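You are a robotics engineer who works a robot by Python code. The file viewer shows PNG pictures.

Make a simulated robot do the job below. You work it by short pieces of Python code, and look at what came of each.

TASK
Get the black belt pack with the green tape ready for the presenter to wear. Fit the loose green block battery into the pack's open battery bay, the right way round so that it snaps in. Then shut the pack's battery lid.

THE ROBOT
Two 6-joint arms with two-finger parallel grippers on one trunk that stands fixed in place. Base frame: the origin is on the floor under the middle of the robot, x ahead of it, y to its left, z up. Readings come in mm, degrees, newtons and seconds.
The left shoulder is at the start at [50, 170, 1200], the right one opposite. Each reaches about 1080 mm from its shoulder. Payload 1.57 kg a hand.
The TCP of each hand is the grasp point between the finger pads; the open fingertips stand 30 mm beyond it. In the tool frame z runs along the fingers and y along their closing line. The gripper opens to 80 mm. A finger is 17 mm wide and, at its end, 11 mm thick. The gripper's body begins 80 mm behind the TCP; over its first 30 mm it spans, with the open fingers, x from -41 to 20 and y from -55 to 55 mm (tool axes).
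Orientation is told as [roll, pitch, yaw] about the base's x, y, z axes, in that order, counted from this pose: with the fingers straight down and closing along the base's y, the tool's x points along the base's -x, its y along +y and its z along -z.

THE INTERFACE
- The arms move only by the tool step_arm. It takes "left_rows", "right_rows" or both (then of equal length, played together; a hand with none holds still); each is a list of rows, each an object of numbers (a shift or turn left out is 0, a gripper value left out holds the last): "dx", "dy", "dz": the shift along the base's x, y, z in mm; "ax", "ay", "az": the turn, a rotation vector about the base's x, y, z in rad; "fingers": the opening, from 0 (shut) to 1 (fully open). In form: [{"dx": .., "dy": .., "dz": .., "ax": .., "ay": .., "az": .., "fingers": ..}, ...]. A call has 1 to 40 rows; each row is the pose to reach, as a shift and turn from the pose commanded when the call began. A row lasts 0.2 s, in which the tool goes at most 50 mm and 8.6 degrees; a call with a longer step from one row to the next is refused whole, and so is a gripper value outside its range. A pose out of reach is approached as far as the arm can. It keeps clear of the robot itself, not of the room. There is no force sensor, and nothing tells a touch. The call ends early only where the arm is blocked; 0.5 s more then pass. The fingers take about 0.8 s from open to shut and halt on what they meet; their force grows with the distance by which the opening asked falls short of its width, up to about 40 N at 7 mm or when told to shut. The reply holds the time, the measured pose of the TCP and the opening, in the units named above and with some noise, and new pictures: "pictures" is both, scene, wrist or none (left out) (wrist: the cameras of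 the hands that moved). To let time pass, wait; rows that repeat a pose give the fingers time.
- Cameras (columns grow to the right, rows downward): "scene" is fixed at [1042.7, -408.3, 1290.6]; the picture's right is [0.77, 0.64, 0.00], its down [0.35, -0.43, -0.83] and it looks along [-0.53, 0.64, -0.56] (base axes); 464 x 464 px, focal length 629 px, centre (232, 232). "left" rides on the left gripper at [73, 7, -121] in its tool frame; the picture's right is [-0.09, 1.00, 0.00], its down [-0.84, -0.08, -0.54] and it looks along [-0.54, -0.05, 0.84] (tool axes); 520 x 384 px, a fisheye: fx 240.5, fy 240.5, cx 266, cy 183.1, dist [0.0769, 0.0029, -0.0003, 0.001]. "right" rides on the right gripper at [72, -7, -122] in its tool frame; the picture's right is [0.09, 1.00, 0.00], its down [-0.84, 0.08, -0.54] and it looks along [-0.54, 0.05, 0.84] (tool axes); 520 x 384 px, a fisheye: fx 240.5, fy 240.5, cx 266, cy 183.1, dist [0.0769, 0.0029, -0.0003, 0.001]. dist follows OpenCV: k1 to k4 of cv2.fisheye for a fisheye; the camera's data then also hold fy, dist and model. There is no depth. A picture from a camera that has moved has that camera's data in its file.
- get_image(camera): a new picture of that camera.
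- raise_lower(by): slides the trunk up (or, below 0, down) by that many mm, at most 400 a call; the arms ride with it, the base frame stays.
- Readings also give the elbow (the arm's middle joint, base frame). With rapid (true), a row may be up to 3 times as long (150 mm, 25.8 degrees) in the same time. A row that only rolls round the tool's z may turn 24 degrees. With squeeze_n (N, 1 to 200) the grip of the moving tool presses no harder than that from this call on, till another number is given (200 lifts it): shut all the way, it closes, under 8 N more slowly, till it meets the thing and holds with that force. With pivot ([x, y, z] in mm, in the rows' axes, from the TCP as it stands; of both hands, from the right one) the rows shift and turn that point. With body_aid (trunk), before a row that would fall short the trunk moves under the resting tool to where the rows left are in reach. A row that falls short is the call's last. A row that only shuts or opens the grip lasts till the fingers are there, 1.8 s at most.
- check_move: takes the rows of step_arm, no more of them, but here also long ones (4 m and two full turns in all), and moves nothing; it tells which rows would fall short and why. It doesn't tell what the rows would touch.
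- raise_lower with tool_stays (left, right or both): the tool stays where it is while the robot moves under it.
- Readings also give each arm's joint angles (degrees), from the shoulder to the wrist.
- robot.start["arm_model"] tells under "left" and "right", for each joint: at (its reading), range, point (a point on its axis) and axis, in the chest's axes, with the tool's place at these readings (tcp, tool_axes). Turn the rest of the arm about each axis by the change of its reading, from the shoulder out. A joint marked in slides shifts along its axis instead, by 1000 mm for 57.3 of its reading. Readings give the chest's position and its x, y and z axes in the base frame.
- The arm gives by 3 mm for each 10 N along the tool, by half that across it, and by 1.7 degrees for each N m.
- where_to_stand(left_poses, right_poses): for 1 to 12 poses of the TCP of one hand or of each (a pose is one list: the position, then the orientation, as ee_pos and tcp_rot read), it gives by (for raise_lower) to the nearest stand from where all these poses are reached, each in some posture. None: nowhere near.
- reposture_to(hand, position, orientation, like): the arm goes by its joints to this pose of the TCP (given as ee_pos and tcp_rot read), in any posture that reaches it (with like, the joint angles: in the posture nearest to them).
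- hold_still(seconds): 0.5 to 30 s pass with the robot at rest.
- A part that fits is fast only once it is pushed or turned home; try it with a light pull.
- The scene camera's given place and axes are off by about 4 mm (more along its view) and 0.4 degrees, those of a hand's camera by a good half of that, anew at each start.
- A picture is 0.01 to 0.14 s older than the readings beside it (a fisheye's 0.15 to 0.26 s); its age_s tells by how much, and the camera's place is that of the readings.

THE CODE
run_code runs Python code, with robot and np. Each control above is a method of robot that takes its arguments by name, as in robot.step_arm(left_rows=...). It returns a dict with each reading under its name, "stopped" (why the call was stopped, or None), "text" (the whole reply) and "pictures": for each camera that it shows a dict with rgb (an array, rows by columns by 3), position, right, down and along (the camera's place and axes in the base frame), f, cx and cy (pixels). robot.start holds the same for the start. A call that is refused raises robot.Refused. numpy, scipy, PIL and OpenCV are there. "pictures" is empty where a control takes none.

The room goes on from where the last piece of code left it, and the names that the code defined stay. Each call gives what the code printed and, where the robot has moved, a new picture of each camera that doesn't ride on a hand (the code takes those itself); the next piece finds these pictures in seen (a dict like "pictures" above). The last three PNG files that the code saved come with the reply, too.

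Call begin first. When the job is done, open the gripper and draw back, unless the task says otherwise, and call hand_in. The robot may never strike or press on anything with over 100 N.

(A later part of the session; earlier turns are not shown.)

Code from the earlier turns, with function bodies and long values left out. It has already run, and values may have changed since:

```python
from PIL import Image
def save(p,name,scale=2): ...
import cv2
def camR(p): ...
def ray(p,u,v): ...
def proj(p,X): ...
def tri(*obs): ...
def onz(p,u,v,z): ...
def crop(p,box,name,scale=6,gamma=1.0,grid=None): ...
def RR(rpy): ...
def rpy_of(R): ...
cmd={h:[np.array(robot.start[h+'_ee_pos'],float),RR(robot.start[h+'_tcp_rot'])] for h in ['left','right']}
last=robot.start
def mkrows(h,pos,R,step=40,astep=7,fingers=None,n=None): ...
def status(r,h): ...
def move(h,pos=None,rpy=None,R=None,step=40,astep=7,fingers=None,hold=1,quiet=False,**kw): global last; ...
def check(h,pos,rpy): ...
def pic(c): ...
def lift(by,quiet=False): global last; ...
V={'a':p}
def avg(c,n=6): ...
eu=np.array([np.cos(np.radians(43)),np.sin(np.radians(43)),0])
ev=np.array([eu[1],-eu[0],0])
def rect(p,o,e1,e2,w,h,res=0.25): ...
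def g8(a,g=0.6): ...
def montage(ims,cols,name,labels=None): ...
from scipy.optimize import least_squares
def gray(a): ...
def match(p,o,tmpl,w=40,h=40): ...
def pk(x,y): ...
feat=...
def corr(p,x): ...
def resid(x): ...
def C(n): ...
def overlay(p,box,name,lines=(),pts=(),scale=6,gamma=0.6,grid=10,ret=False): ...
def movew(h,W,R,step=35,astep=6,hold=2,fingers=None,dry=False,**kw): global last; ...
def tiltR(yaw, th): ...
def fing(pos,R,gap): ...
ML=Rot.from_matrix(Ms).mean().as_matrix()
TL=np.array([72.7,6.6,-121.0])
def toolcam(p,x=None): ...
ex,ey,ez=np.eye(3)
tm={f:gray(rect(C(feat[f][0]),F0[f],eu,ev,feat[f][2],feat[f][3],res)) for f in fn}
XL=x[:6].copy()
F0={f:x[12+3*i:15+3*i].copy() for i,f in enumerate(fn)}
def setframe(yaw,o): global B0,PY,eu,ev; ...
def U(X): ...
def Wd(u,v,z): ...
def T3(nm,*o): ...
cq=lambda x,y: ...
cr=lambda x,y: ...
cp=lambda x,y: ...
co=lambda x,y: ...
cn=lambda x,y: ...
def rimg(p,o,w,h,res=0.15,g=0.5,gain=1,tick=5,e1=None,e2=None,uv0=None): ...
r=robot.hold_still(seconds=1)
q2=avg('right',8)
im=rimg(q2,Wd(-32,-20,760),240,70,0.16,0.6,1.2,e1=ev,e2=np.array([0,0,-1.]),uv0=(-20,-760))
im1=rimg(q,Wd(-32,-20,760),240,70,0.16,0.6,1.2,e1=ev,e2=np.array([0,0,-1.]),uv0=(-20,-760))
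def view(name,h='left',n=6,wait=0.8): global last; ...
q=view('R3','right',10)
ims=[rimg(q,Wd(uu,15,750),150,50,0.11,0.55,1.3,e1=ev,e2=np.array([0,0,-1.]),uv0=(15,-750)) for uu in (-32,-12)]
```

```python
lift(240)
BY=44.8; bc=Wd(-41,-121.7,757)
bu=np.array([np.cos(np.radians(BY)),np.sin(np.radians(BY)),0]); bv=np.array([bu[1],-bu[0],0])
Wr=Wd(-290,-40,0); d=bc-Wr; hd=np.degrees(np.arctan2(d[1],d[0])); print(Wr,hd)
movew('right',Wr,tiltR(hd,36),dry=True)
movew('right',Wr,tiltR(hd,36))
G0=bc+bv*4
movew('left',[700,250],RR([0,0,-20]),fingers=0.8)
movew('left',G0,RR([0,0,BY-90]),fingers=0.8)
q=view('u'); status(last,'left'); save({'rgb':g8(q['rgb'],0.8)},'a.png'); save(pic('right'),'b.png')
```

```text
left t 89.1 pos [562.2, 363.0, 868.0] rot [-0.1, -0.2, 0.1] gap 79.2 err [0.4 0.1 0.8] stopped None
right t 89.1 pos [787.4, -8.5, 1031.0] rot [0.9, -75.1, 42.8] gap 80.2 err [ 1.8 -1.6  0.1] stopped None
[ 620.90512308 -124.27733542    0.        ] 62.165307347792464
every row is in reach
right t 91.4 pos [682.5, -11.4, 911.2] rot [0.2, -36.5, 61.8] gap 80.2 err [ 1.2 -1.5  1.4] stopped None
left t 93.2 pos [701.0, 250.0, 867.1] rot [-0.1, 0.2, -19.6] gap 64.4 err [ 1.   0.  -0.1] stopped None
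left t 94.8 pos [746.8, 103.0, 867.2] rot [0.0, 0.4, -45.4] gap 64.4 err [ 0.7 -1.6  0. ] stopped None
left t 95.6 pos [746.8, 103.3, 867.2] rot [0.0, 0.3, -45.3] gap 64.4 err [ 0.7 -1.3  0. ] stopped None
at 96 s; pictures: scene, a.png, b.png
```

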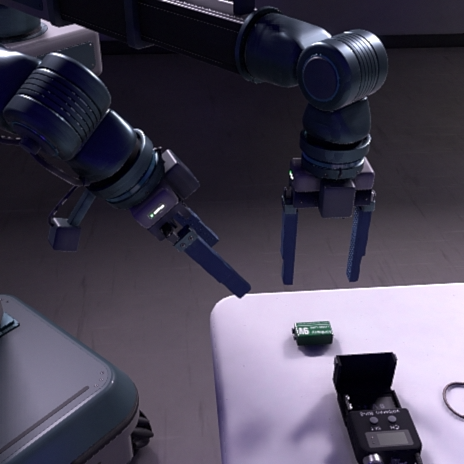

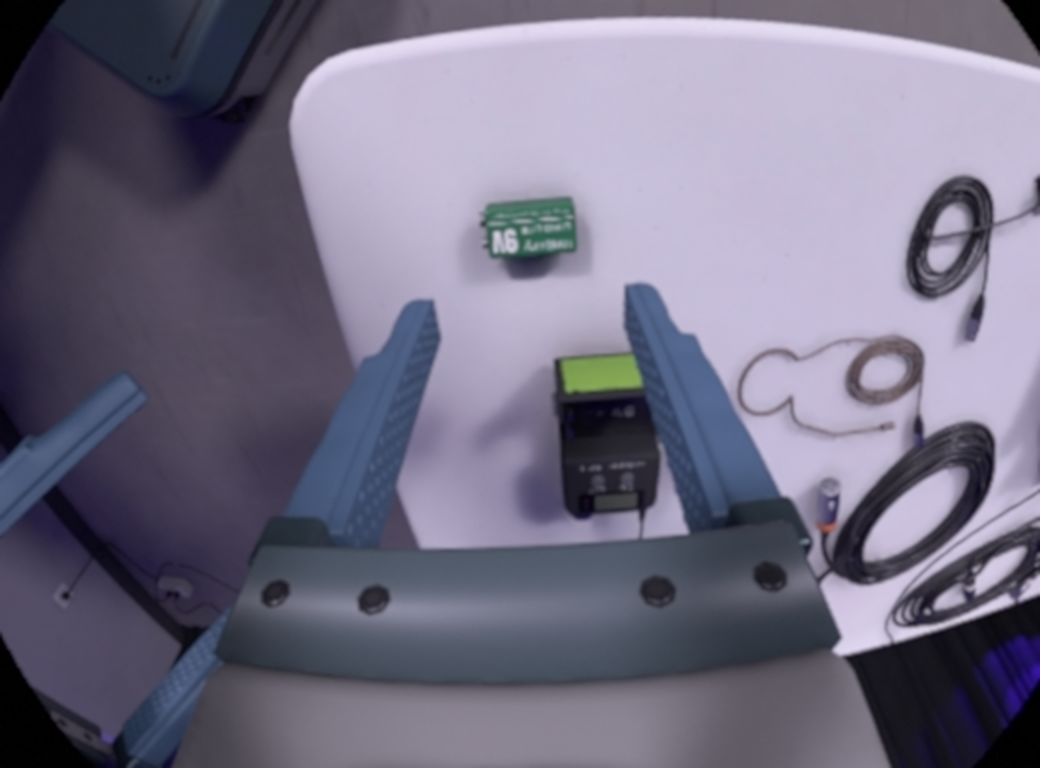

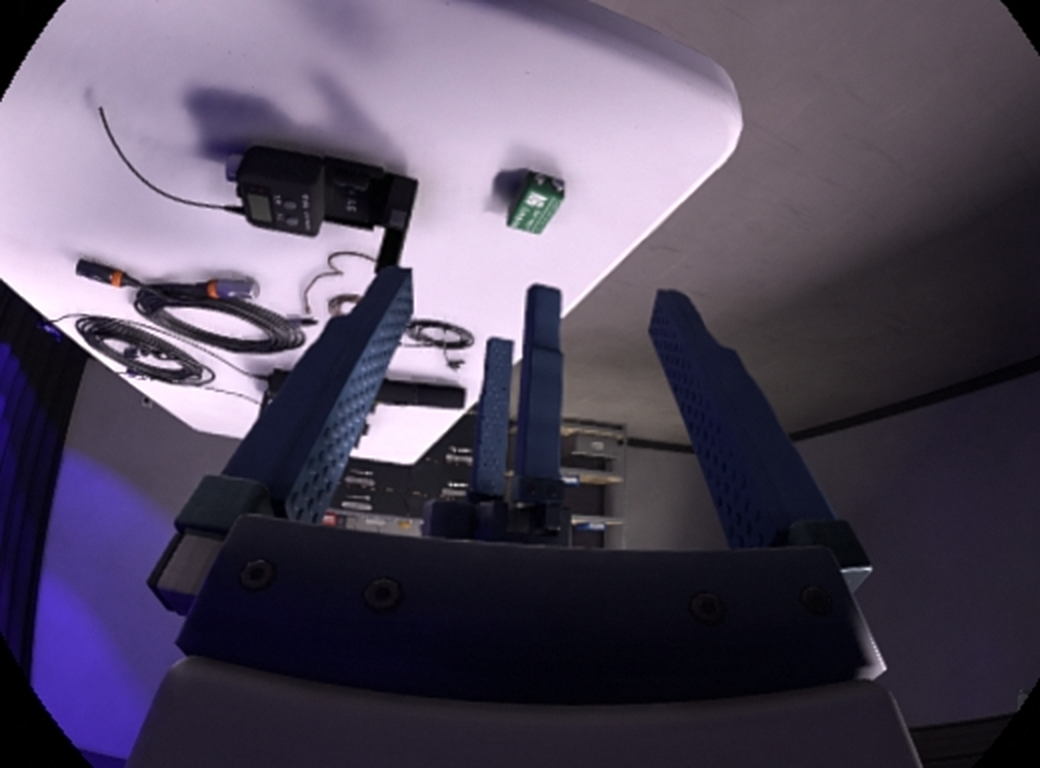

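```python
lift(-68)
def viewm(name,h='left',n=6):
    "several settled readings and frames, averaged"
    global last
    ps=[];pos=[];rot=[]
    robot.hold_still(seconds=0.6)
    for i in range(n):
        last=robot.hold_still(seconds=0.5); pos.append(last[h+'_ee_pos']); rot.append(last[h+'_tcp_rot']); ps.append(pic(h))
    q=dict(ps[-1]); q['rgb']=np.mean([x['rgb'].astype(float) for x in ps],0)
    for k in ['position','right','down','along']: q[k]=np.mean([x[k] for x in ps],0)
    q['tcp']=np.mean(pos,0); q['rot']=np.mean(rot,0); q['possd']=np.std(pos,0); q['gap']=last[h+'_finger_gap']
    V[name]=q; print(name,'tcp',q['tcp'].round(2),'sd',q['possd'].round(2),'rot',q['rot'].round(2),'cmd',cmd[h][0].round(2),'gap',q['gap']); return q
q=viewm('v',n=8)
print('cam in tool',(RR(q['rot']).T@(q['position']-q['tcp'])).round(2))
def tview(q,zt,name=None,w=90,h=60,res=0.1,g=0.8,gain=1.2,x0=0):
    "picture on the tool-frame plane z=zt; right=+y, down=-x"
    return rimg(toolcam(q),[x0,0,zt],w,h,res,g,gain,e1=ey,e2=-ex,uv0=(0,-x0))
zt=q['tcp'][2]-757; print(zt)
montage([tview(q,zt),rimg(C('v'),Wd(-41,-120,756.7),90,60,0.1,0.8,1.2)],1,'a.png')
```

```text
left t 96.9 pos [746.7, 102.9, 799.2] rot [0.0, 0.3, -45.3] gap 64.4 err [ 0.6 -1.7  0. ] stopped None
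right t 96.9 pos [682.4, -12.0, 843.1] rot [0.2, -36.5, 61.8] gap 80.2 err [ 1.1 -2.1  1.3] stopped None
v tcp [746.8 102.9 799.1] sd [0. 0. 0.] rot [  0.    0.3 -45.3] cmd [746.09 104.62 799.2 ] gap 64.4
cam in tool [  73.      6.48 -120.52]
42.100000000000136
at 102 s; pictures: scene, a.png
```

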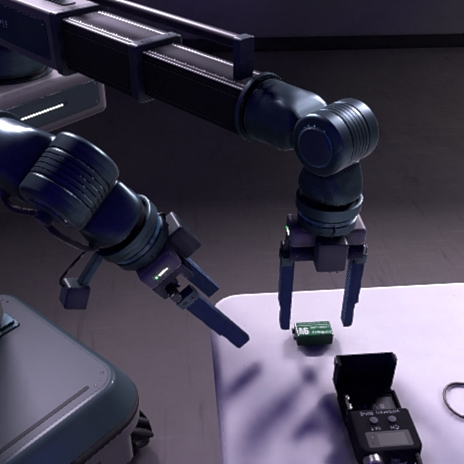

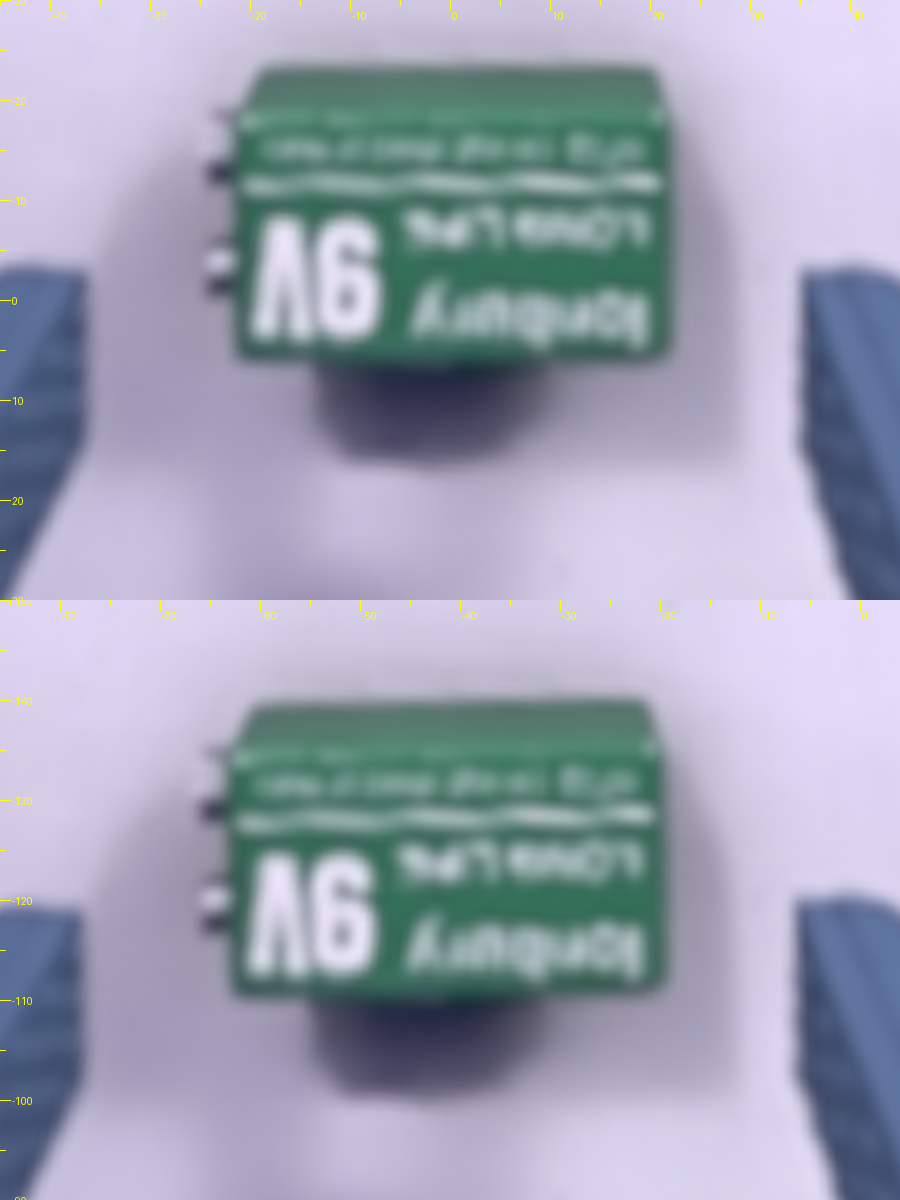

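```python
move('left',cmd['left'][0]-bv*2.0,fingers=0.7,hold=4)
lift(-16.5)
q=viewm('w',n=4); qr=view('Rw','right',6,0); qs=view('Sw','scene',8,0)
zt=q['tcp'][2]-757; print(zt)
Image.fromarray(tview(q,zt)).save('a.png')
c=proj(qr,bc)[0].astype(int); crop(qr,(c[0]-35,c[1]-35,c[0]+35,c[1]+45),'b.png',11,0.6,10)
Image.open('b.png').rotate(180).save('b.png')
crop(qs,(275,305,350,360),'c.png',12,0.7,10)
```

```text
left t 102.7 pos [745.9, 105.8, 797.9] rot [0.0, 0.3, -45.3] gap 56.6 err [ 1.2 -0.2 -1.3] stopped None
left t 103.6 pos [746.2, 105.4, 782.2] rot [0.0, 0.3, -45.3] gap 56.6 err [ 1.5 -0.6 -0.5] stopped None
right t 103.6 pos [681.4, -11.1, 826.3] rot [0.2, -36.4, 61.8] gap 80.2 err [ 0.1 -1.2  1. ] stopped None
w tcp [746.3  105.43 782.2 ] sd [0.   0.04 0.  ] rot [  0.    0.3 -45.3] cmd [744.68 106.04 782.7 ] gap 56.6
25.200000000000045
at 106 s; pictures: scene, a.png, b.png, c.png
```

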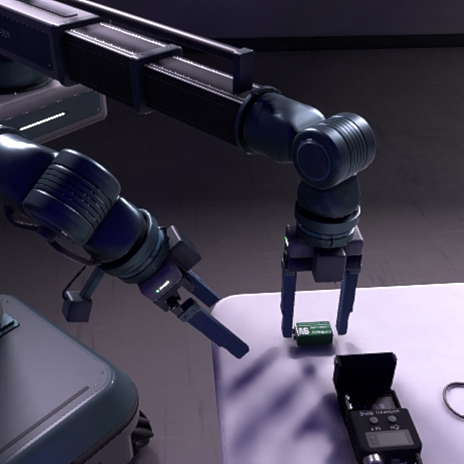

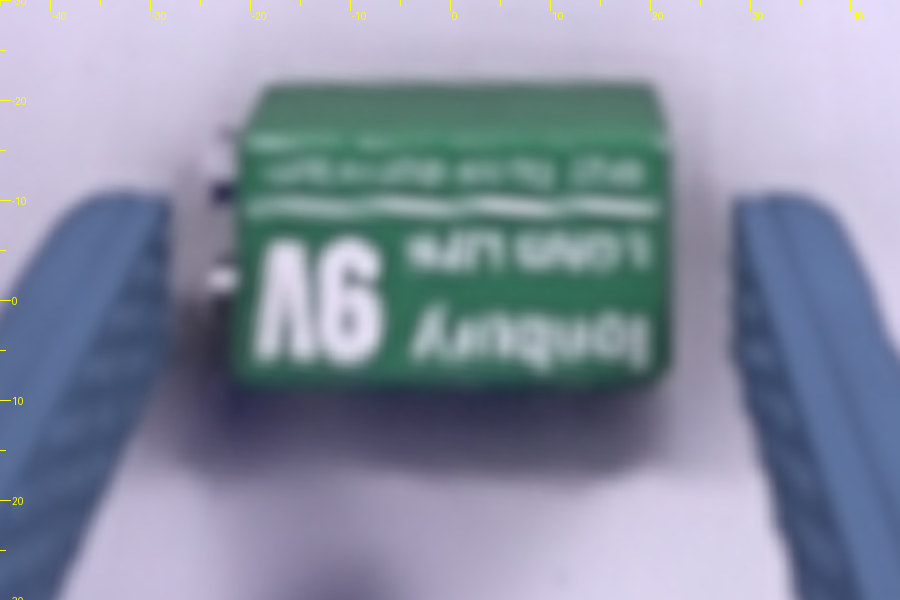

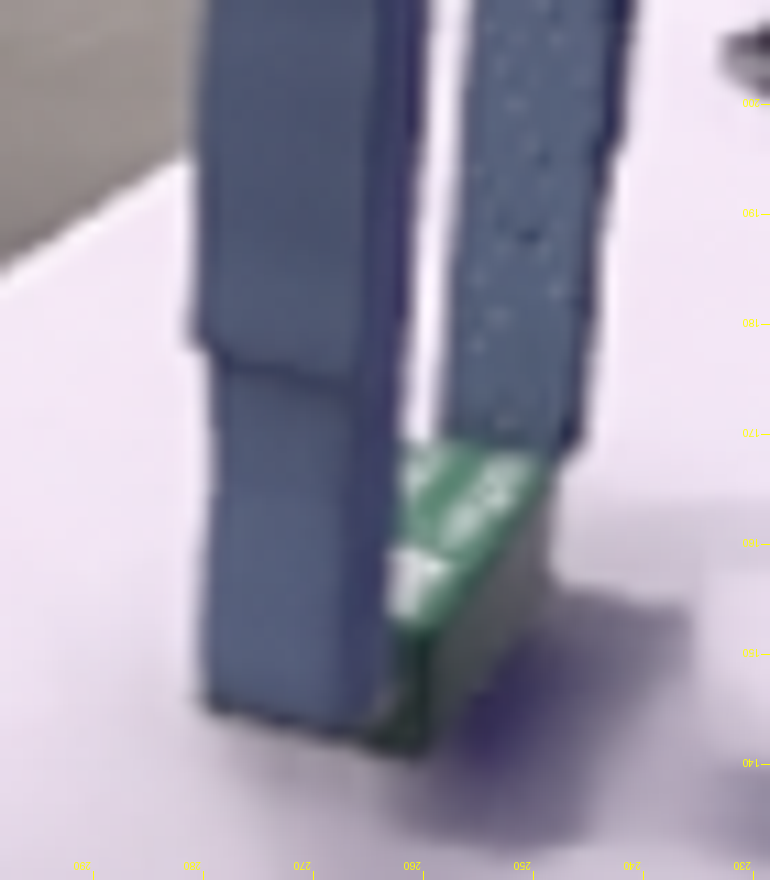

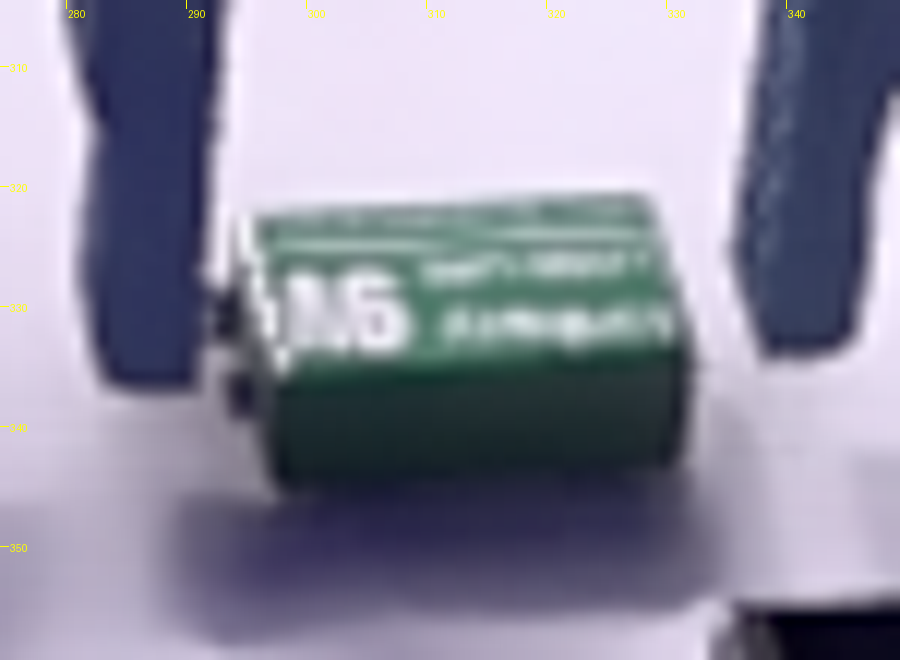

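```python
def box(c,a1,a2,a3,h1,h2,h3,col=(255,0,0)):
    P_=lambda i,j,k:c+a1*h1*i+a2*h2*j+a3*h3*k
    L_=[[P_(-1,-1,k),P_(1,-1,k),P_(1,1,k),P_(-1,1,k),P_(-1,-1,k)] for k in (-1,1)]+[[P_(i,j,-1),P_(i,j,1)] for i in(-1,1) for j in(-1,1)]
    return [(l,col) for l in L_]
def fbox(pos,R,gap,col=(0,255,255)):
    return sum([box(pos+R@np.array([0,s*(gap/2+5.5),17.5]),R[:,0],R[:,1],R[:,2],8.5,5.5,12.5,col) for s in (-1,1)],[])
def toolpose(p):
    R=camR(p)@ML.T; return p['position']-R@TL,R
TL=np.array([73.0,6.6,-120.6])
pos,R=toolpose(V['w']); print(pos,U(pos),rpy_of(R))
bcen=Wd(-41.2,-122,748.3)
Ls=box(bcen,bu,bv,ez,22.2,13.1,8.5)+fbox(pos,R,56.6)
overlay(C('Sw'),(275,305,350,360),'a.png',Ls,scale=14,gamma=0.7)
overlay(C('w'),(200,110,330,185),'b.png',Ls,scale=9,gamma=0.7)
```

```text
[744.27178504 105.09057243 783.37679197] [ -41.9 -119.3  783.4] [ 1.56421503e-02  4.03310200e-01 -4.53056690e+01]
at 106 s; pictures: a.png, b.png
```

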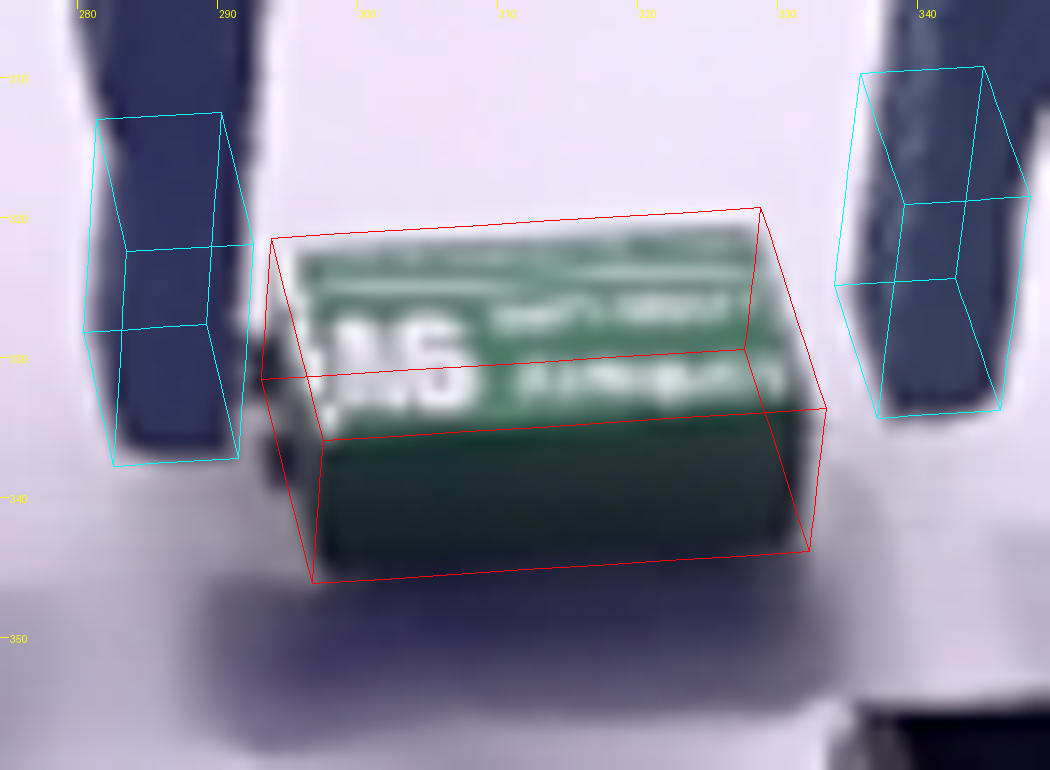

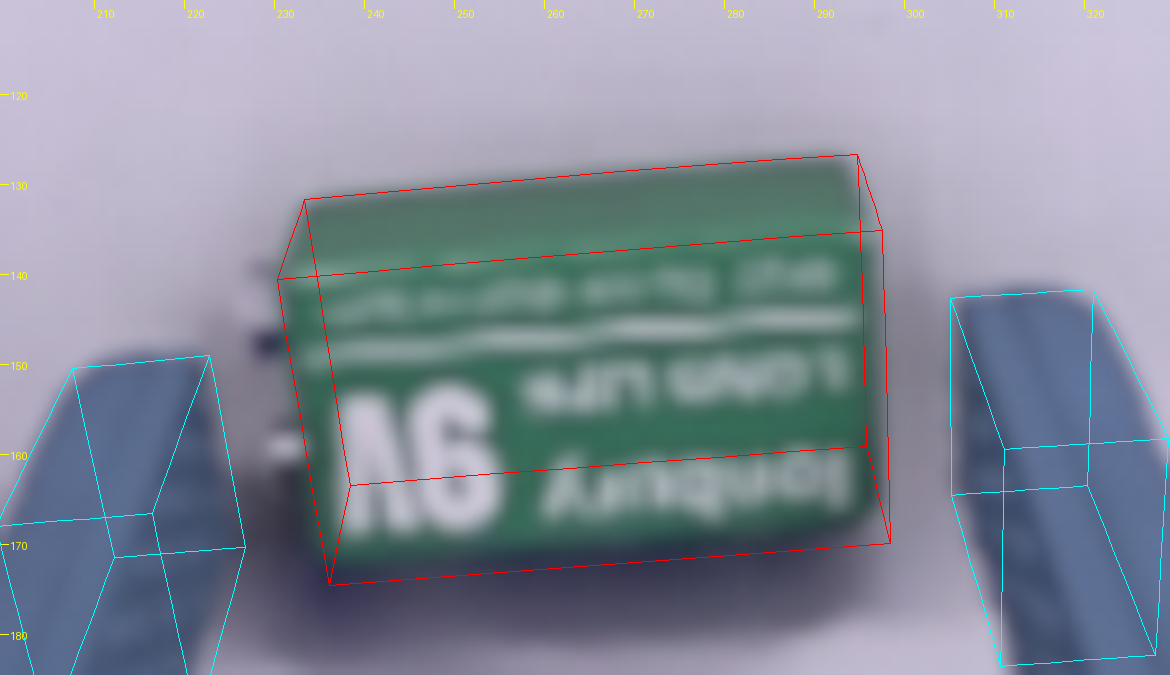

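```python
lift(-1.0)
r=move('left',fingers=0.0,hold=6,squeeze_n=12)
q=viewm('x',n=3); qs=view('Sx','scene',8,0)
pos,R=toolpose(q); print(U(pos))
Image.fromarray(tview(q,25.6)).save('a.png')
crop(qs,(275,305,350,360),'c.png',12,0.7,10)
```

```text
left t 106.8 pos [746.3, 104.6, 781.3] rot [0.0, 0.3, -45.3] gap 56.6 err [ 1.6 -1.4 -0.4] stopped None
right t 106.8 pos [683.2, -12.7, 824.4] rot [0.2, -36.2, 61.8] gap 80.2 err [ 1.9 -2.8  0.1] stopped None
left t 109.2 pos [745.5, 106.0, 779.6] rot [-0.2, 0.0, -45.3] gap 47.8 err [ 0.8 -0.  -2.1] stopped None
x tcp [745.5 106.  779.6] sd [0. 0. 0.] rot [ -0.2   0.  -45.3] cmd [744.68 106.04 781.7 ] gap 47.8
[ -40.9 -118.4  781.5]
at 111 s; pictures: scene, a.png, c.png
```

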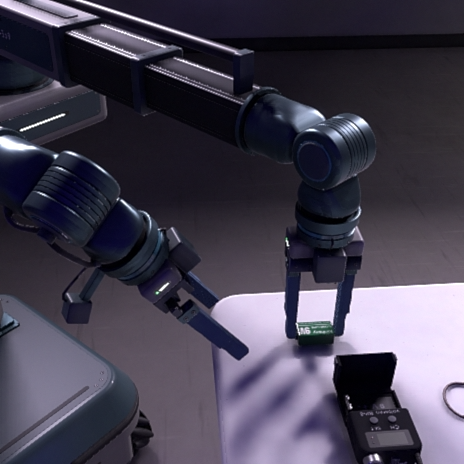

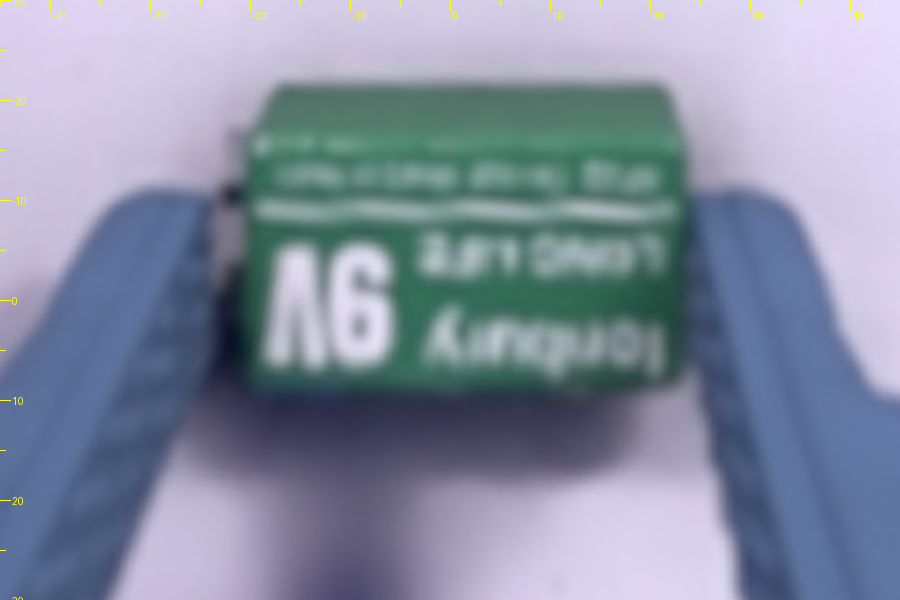

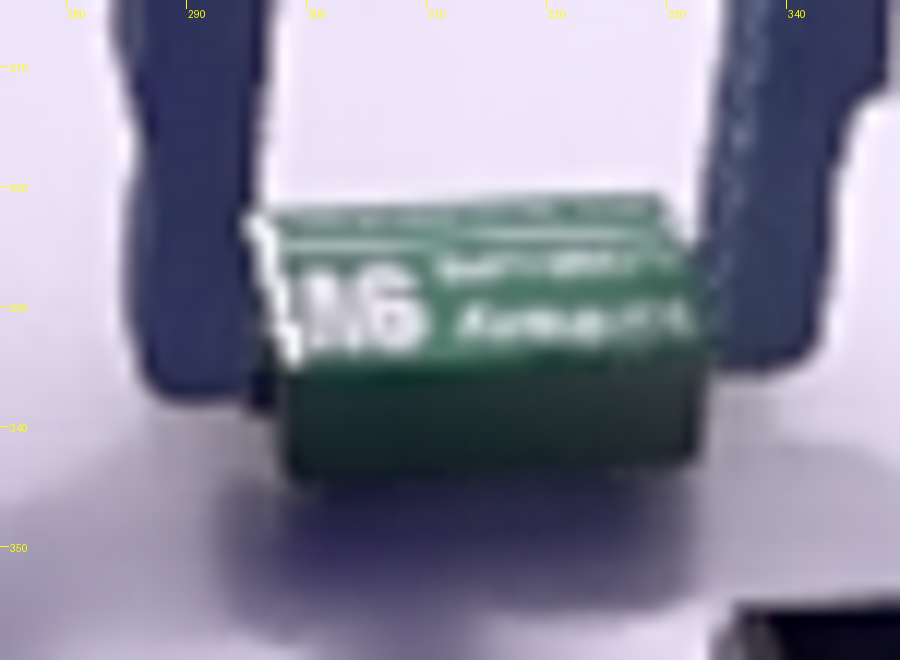

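```python
lift(5.0)
q=viewm('y',n=3); qs=view('Sy','scene',8,0)
pos,R=toolpose(q); print(U(pos))
Image.fromarray(tview(q,25.0)).save('a.png')
crop(qs,(275,305,350,360),'c.png',12,0.7,10)
```

```text
left t 112.0 pos [746.0, 105.8, 785.9] rot [-0.2, 0.0, -45.3] gap 47.8 err [ 1.3 -0.2 -0.8] stopped None
right t 112.0 pos [682.1, -11.3, 829.2] rot [0.2, -36.5, 61.9] gap 80.2 err [ 0.8 -1.4 -0.1] stopped None
y tcp [745.9 105.8 785.9] sd [0. 0. 0.] rot [ -0.2   0.  -45.3] cmd [744.68 106.04 786.7 ] gap 47.8
[ -40.7 -118.2  786. ]
at 114 s; pictures: scene, a.png, c.png
```

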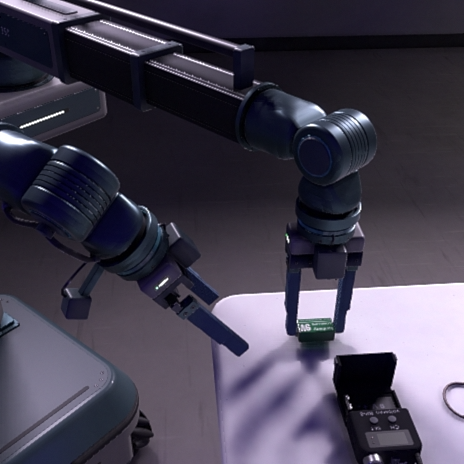

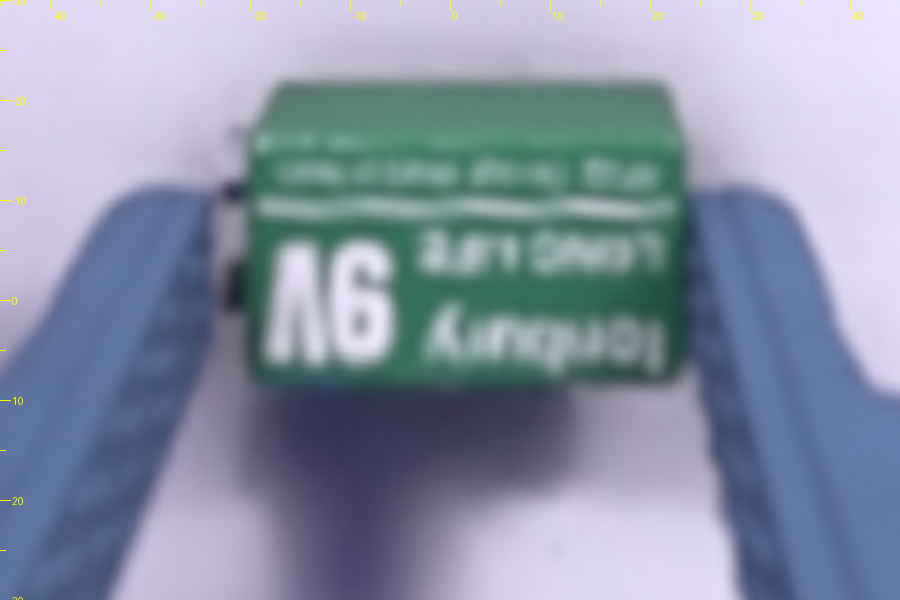

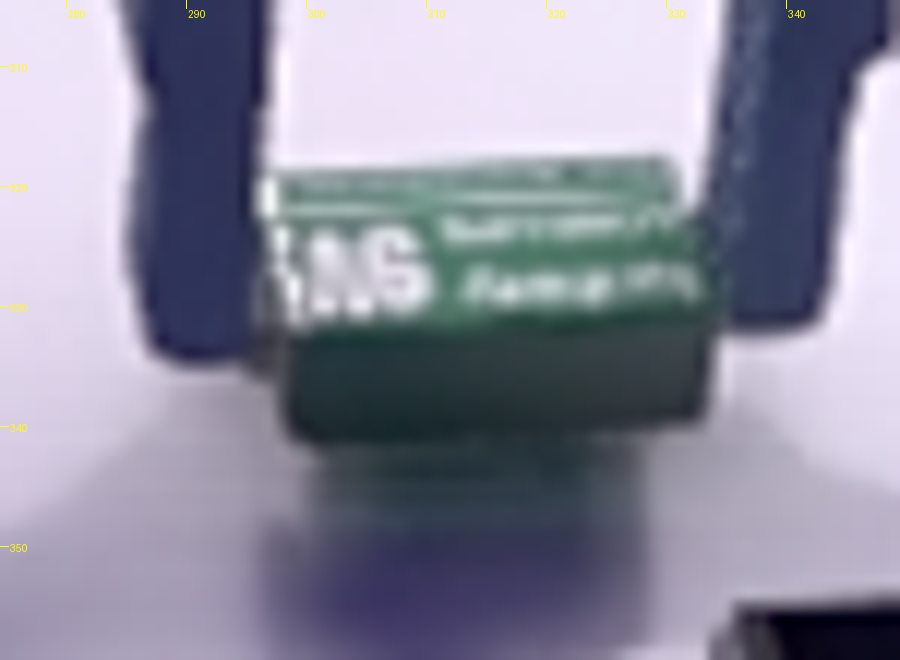

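```python
lift(65)
move('left',Wd(-0.8,3.6,cmd['left'][0][2]),[0,0,44.5-90],step=20,hold=2)
Wr=Wd(-215,35,0); d=Wd(0,0,0)-Wr; hd=np.degrees(np.arctan2(d[1],d[0]))
movew('right',Wr,tiltR(hd,36))
lift(-30)
q=viewm('z1',n=3); qs=view('S1','scene',8,0); qr=view('R4','right',6,0)
pos,R=toolpose(q); print(U(pos),rpy_of(R))
Image.fromarray(tview(q,25.0,h=110,x0=0,g=0.55,res=0.12)).save('a.png')
crop(qs,(320,335,430,464),'c.png',8,0.55,10)
c=proj(qr,Wd(0,0,770))[0].astype(int); crop(qr,(c[0]-60,c[1]-45,c[0]+60,c[1]+55),'b.png',8,0.5,10)
Image.open('b.png').rotate(180).save('b.png')
```

```text
left t 115.4 pos [746.9, 104.7, 851.4] rot [-0.2, 0.0, -45.3] gap 47.8 err [ 2.2 -1.3 -0.3] stopped None
right t 115.4 pos [682.3, -12.3, 894.2] rot [0.2, -36.2, 61.7] gap 80.2 err [ 1.  -2.4 -0.1] stopped None
left t 117.3 pos [859.4, 45.7, 850.3] rot [-0.2, 0.0, -45.3] gap 47.8 err [ 0.2  0.4 -1.4] stopped None
right t 118.7 pos [806.6, -23.9, 892.5] rot [0.3, -36.2, 53.2] gap 80.2 err [ 2.3 -1.4 -1.8] stopped None
left t 119.7 pos [859.2, 44.4, 821.4] rot [-0.2, 0.0, -45.3] gap 47.8 err [-0.  -0.9 -0.3] stopped None
right t 119.7 pos [806.4, -23.8, 863.8] rot [0.3, -36.2, 53.3] gap 80.2 err [ 2.1 -1.3 -0.5] stopped None
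z1 tcp [859.1  44.4 821.4] sd [0. 0. 0.] rot [ -0.2   0.  -45.3] cmd [859.23  45.25 821.7 ] gap 47.8
[ -1.1   5.3 822.8] [ -0.15112648  -0.04773187 -45.25517986]
at 122 s; pictures: scene, a.png, c.png, b.png
```

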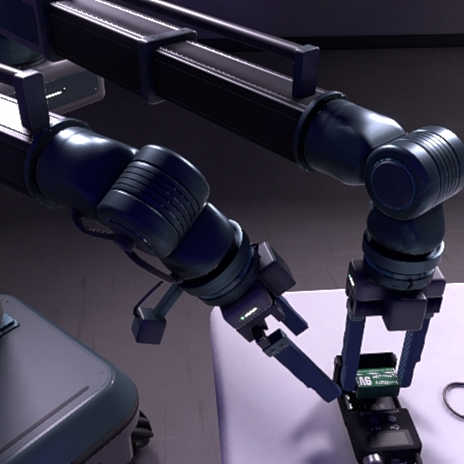

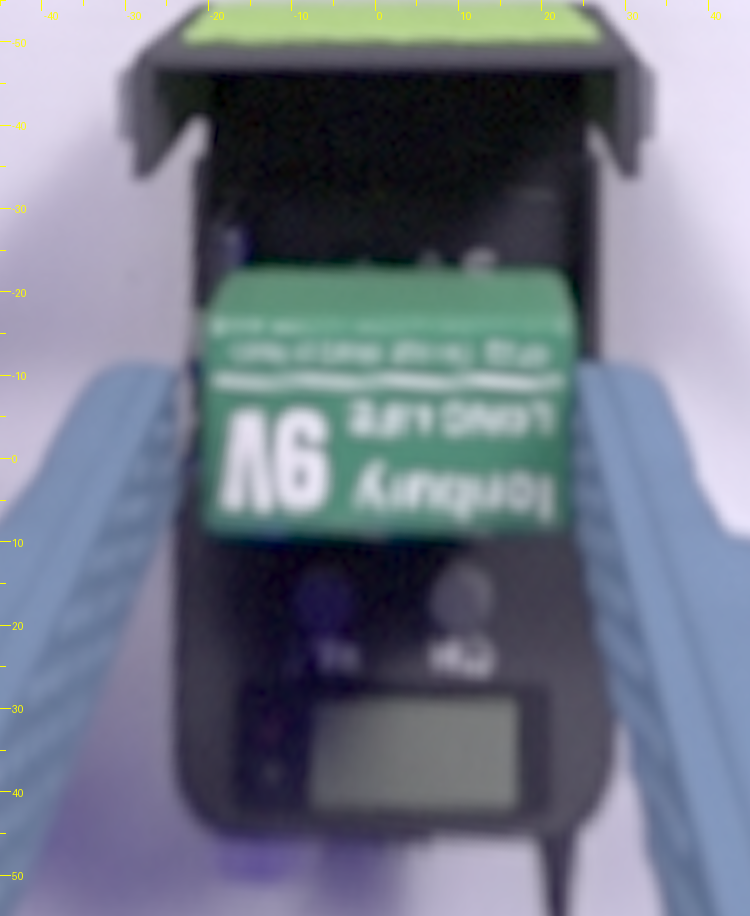

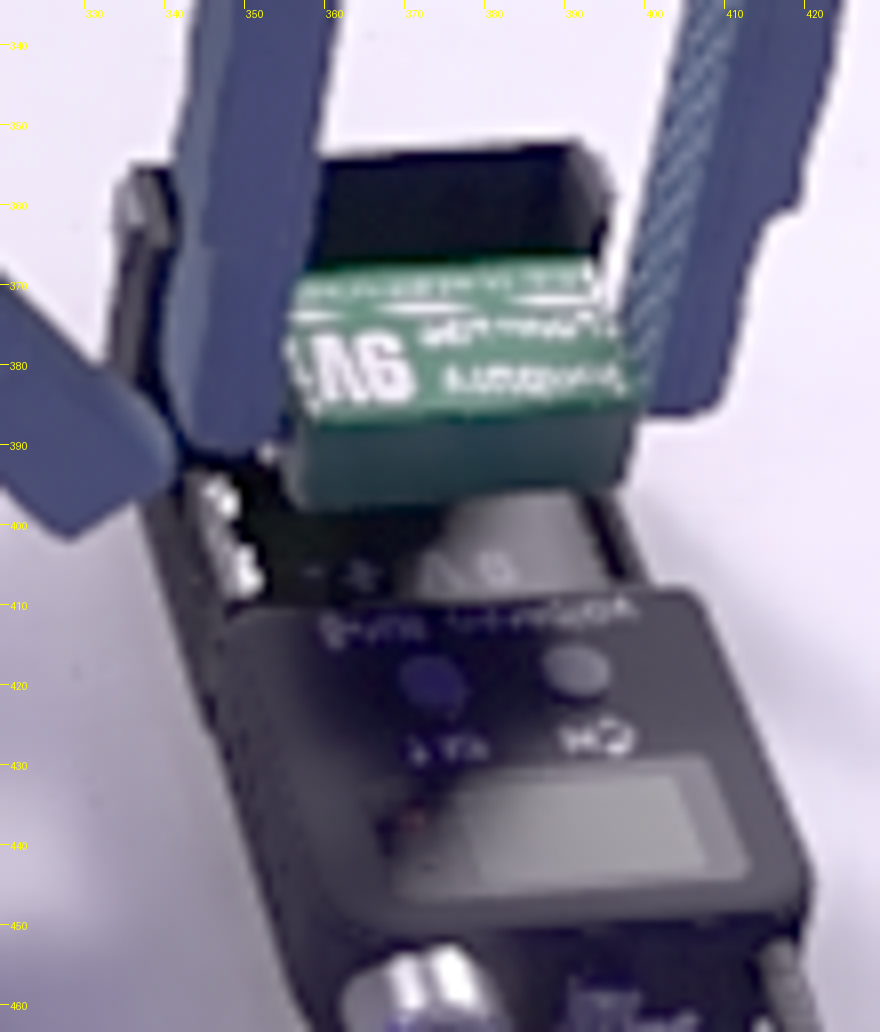

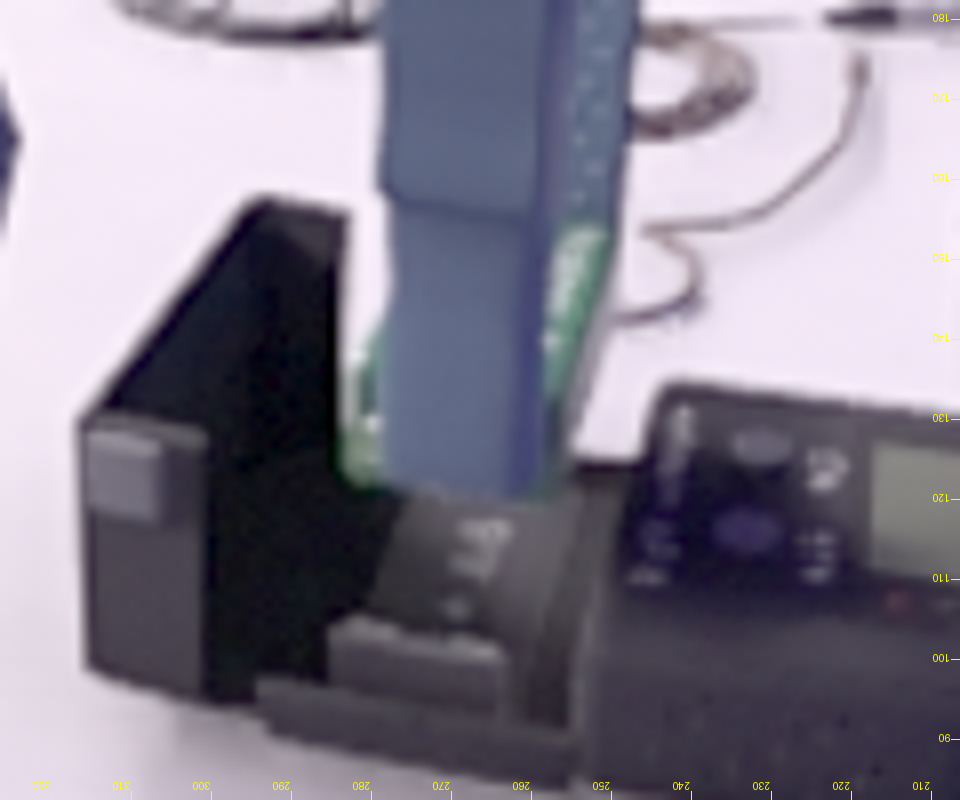

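```python
def locate(q,fs=('btn1','btn2','disp'),fixz=None,verbose=True):
    "tool pose from the pack's features; rotation from the readings"
    p=corr(q,XL); ob=[]
    for f in fs:
        uv,sc=match(p,F0[f],tm[f],feat[f][2]+9,feat[f][3]+9)
        if sc>0.7: ob.append((f,uv))
        if verbose: print('  ',f,round(sc,2),U(onz(p,*uv,F0[f][2]))-U(F0[f]))
    def rs(d):
        pp=dict(p); pp['position']=p['position']+d
        return np.r_[np.concatenate([(proj(pp,F0[f])[0]-uv)/0.25 for f,uv in ob]),d/[2,2,0.7]]
    d=least_squares(rs,np.zeros(3)).x
    pos,R=toolpose(q); print('tool',U(pos+d),'shift',d.round(2),'cmd',U(cmd['left'][0])); 
    pp=dict(p); pp['position']=p['position']+d
    return pos+d,R,pp
pos,R,pp=locate(q)
lift(-14)
q=viewm('z2',n=3); qs=view('S2','scene',8,0); qr=view('R5','right',6,0)
pos,R,pp=locate(q)
def show(q,qs,qr):
    Image.fromarray(tview(q,25.0,h=100,x0=0,g=0.5,res=0.11)).save('a.png')
    crop(qs,(325,345,425,445),'c.png',9,0.55,10)
    c=proj(qr,Wd(0,0,765))[0].astype(int); crop(qr,(c[0]-60,c[1]-45,c[0]+60,c[1]+50),'b.png',8,0.5,10)
    Image.open('b.png').rotate(180).save('b.png')
show(q,qs,qr)
```

```text
btn1 0.53 [0.6 1.2 0. ]
   btn2 0.58 [1.9 0.8 0. ]
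   disp 0.94 [1.6 1.8 0. ]
tool [ -2.7   3.7 822.6] shift [-2.3   0.06 -0.15] cmd [-8.000e-01  3.600e+00  8.217e+02]
left t 122.7 pos [859.1, 44.4, 806.1] rot [-0.2, 0.0, -45.3] gap 47.8 err [-0.1 -0.9 -1.6] stopped None
right t 122.7 pos [805.9, -24.3, 848.5] rot [0.3, -36.3, 53.3] gap 80.2 err [ 1.6 -1.8 -1.8] stopped None
z2 tcp [859.2  44.7 806.1] sd [0. 0. 0.] rot [ -0.2   0.  -45.3] cmd [859.23  45.25 807.7 ] gap 47.8
   btn1 0.95 [0.7 1.3 0. ]
   btn2 0.74 [1.  0.8 0. ]
   disp 0.95 [1.5 1.6 0. ]
tool [ -2.    4.5 807.5] shift [-1.27 -0.27 -0.64] cmd [-8.000e-01  3.600e+00  8.077e+02]
at 125 s; pictures: scene, a.png, c.png, b.png
```

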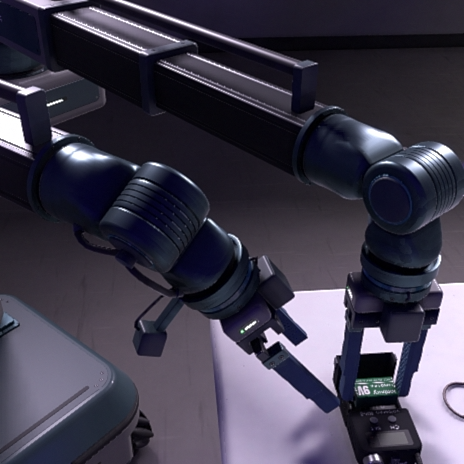

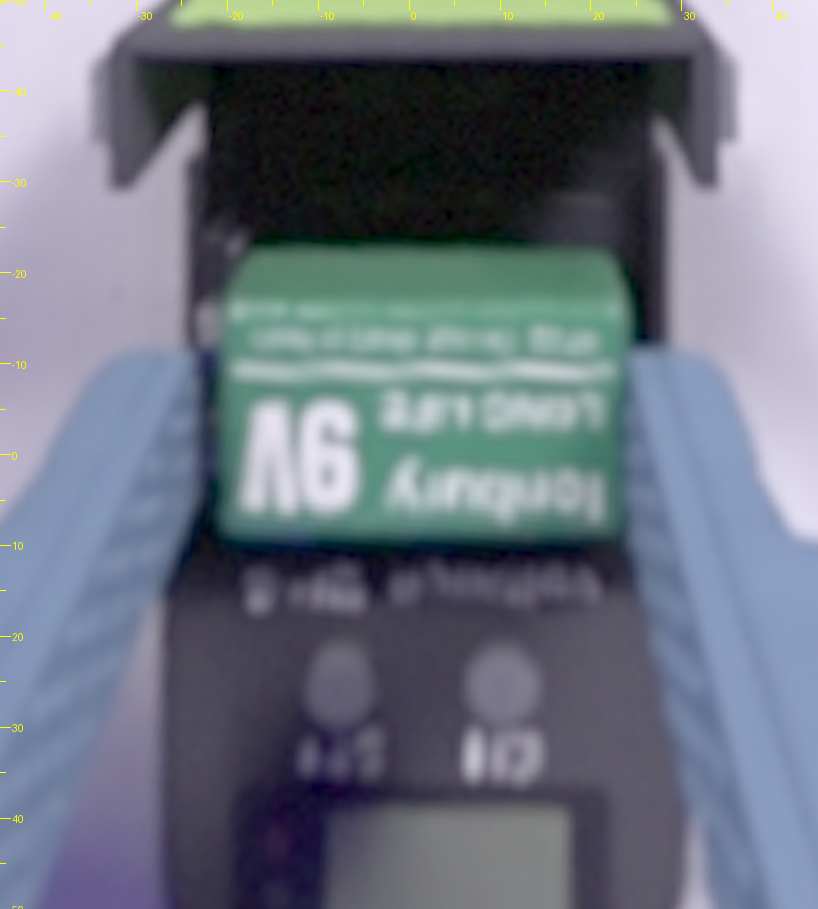

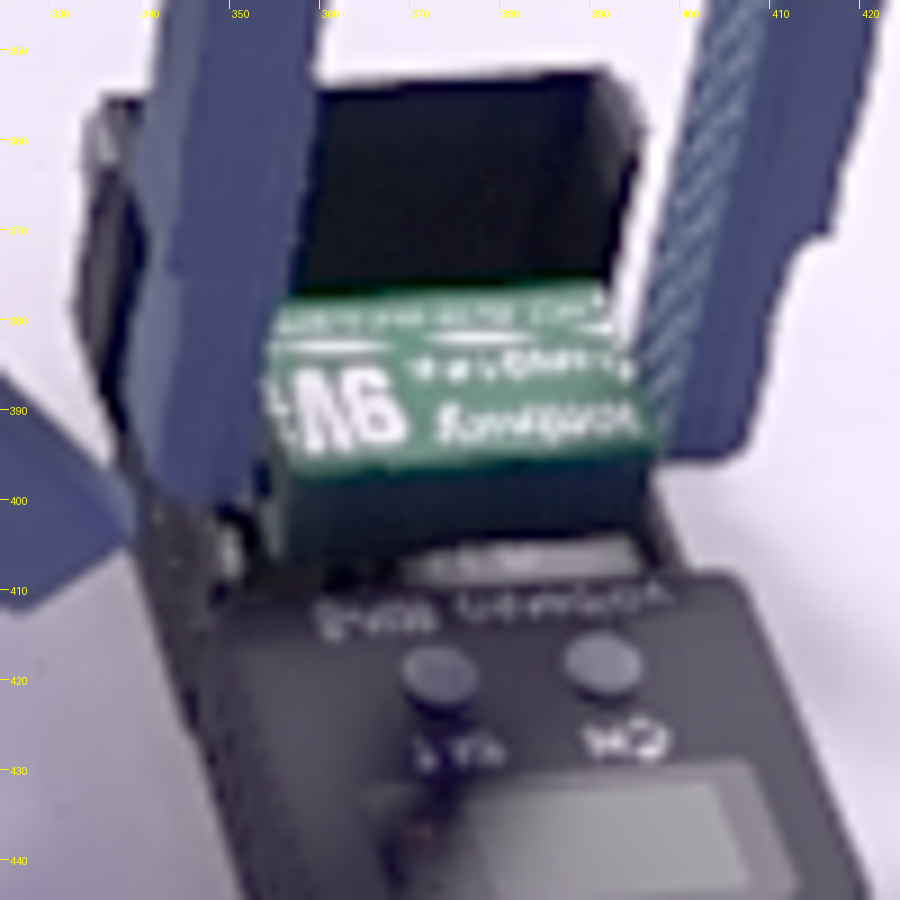

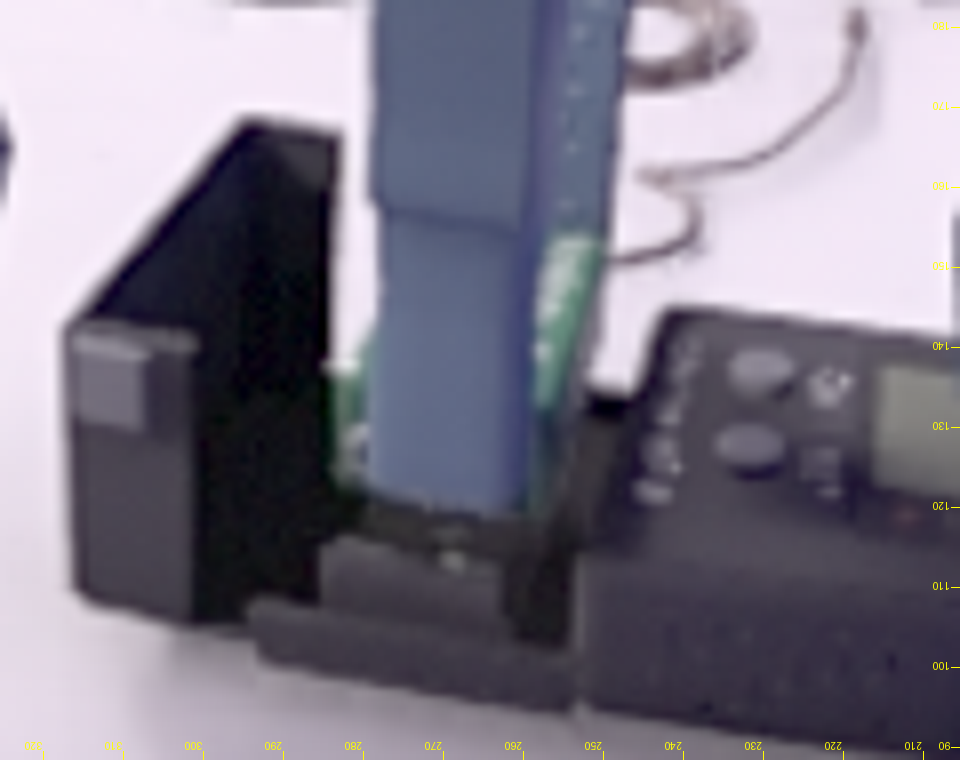

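```python
move('left',cmd['left'][0]+eu*1.6-ev*0.9,hold=3)
q=viewm('z3',n=3); pos,R,pp=locate(q)
```

```text
left t 125.7 pos [860.8, 46.6, 806.7] rot [-0.2, 0.0, -45.3] gap 47.8 err [ 1.  -0.4 -1. ] stopped None
z3 tcp [860.8  46.5 806.7] sd [0. 0. 0.] rot [ -0.2   0.  -45.3] cmd [859.75  47.01 807.7 ] gap 47.8
   btn1 0.94 [ 0.1 -0.5  0. ]
   btn2 0.78 [ 0.3 -0.7  0. ]
   disp 0.94 [ 0.8 -0.2  0. ]
tool [-8.000e-01  4.100e+00  8.069e+02] shift [ 0.22 -0.8  -0.33] cmd [8.000e-01 2.700e+00 8.077e+02]
at 128 s; pictures: scene
```

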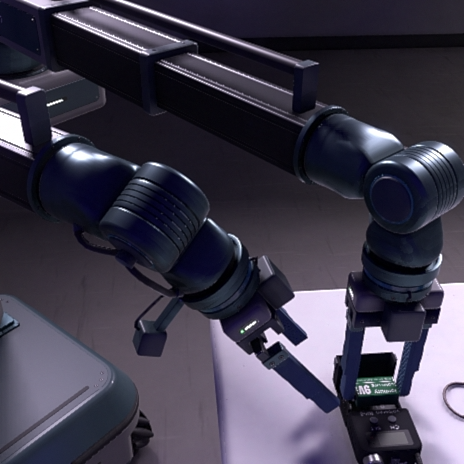

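```python
def shift(a,b,box,m=6):
    "pixel shift of a patch from picture a to b"
    A=gray(a['rgb'].astype(float));B=gray(b['rgb'].astype(float)); k=4
    pad=lambda I:cv2.copyMakeBorder(I,m,m,m,m,cv2.BORDER_REPLICATE)
    t=A[box[1]:box[3],box[0]:box[2]]; s=pad(B)[box[1]:box[3]+2*m,box[0]:box[2]+2*m]
    t=cv2.resize(t,None,fx=k,fy=k,interpolation=cv2.INTER_CUBIC); s=cv2.resize(s,None,fx=k,fy=k,interpolation=cv2.INTER_CUBIC)
    r=cv2.matchTemplate(s,t,cv2.TM_CCOEFF_NORMED); _,sc,_,(x_,y_)=cv2.minMaxLoc(r)
    return (x_/k-m,y_/k-m,round(sc,2))
def packshift(qs,ref='S2'):
    print('display',shift(V[ref],qs,(374,428,424,452)),'lid R',shift(V[ref],qs,(380,346,393,358)),'lid L',shift(V[ref],qs,(329,350,339,368)))
def batshift(q,ref='z2'): print('battery in hand',shift(V[ref],q,(240,140,295,170)))
move('left',cmd['left'][0]+eu*0.5-ev*0.4,hold=3)
for i,dz in enumerate([-7,-4.5]):
    lift(dz,True); q=viewm('z4%d'%i,n=3); qs=view('S3%d'%i,'scene',8,0)
    locate(q,verbose=False); packshift(qs); batshift(q)
qr=view('R6','right',6,0); show(q,qs,qr)
```

```text
left t 128.7 pos [860.4, 46.4, 806.6] rot [-0.2, 0.0, -45.3] gap 47.8 err [ 0.6 -1.2 -1.1] stopped None
z40 tcp [859.6  46.7 799.8] sd [0. 0. 0.] rot [ -0.2   0.  -45.3] cmd [859.83  47.65 800.7 ] gap 47.8
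tool [-2.000e-01  3.600e+00  8.001e+02] shift [-0.39 -0.49 -0.35] cmd [  1.3   2.3 800.7]
display (0.0, 0.0, 0.99) lid R (-6.0, 0.5, 0.98) lid L (0.0, 0.0, 1.0)
battery in hand (0.0, 0.0, 1.0)
z41 tcp [860.2  47.7 796.5] sd [0. 0. 0.] rot [ -0.2   0.  -45.3] cmd [859.83  47.65 796.2 ] gap 47.8
tool [-1.000e-01  3.500e+00  7.961e+02] shift [ 0.65 -1.42 -0.47] cmd [  1.3   2.3 796.2]
display (0.25, 0.25, 0.98) lid R (-6.0, 0.75, 0.94) lid L (0.0, 0.0, 1.0)
battery in hand (0.0, 0.0, 0.99)
at 134 s; pictures: scene, a.png, c.png, b.png
```

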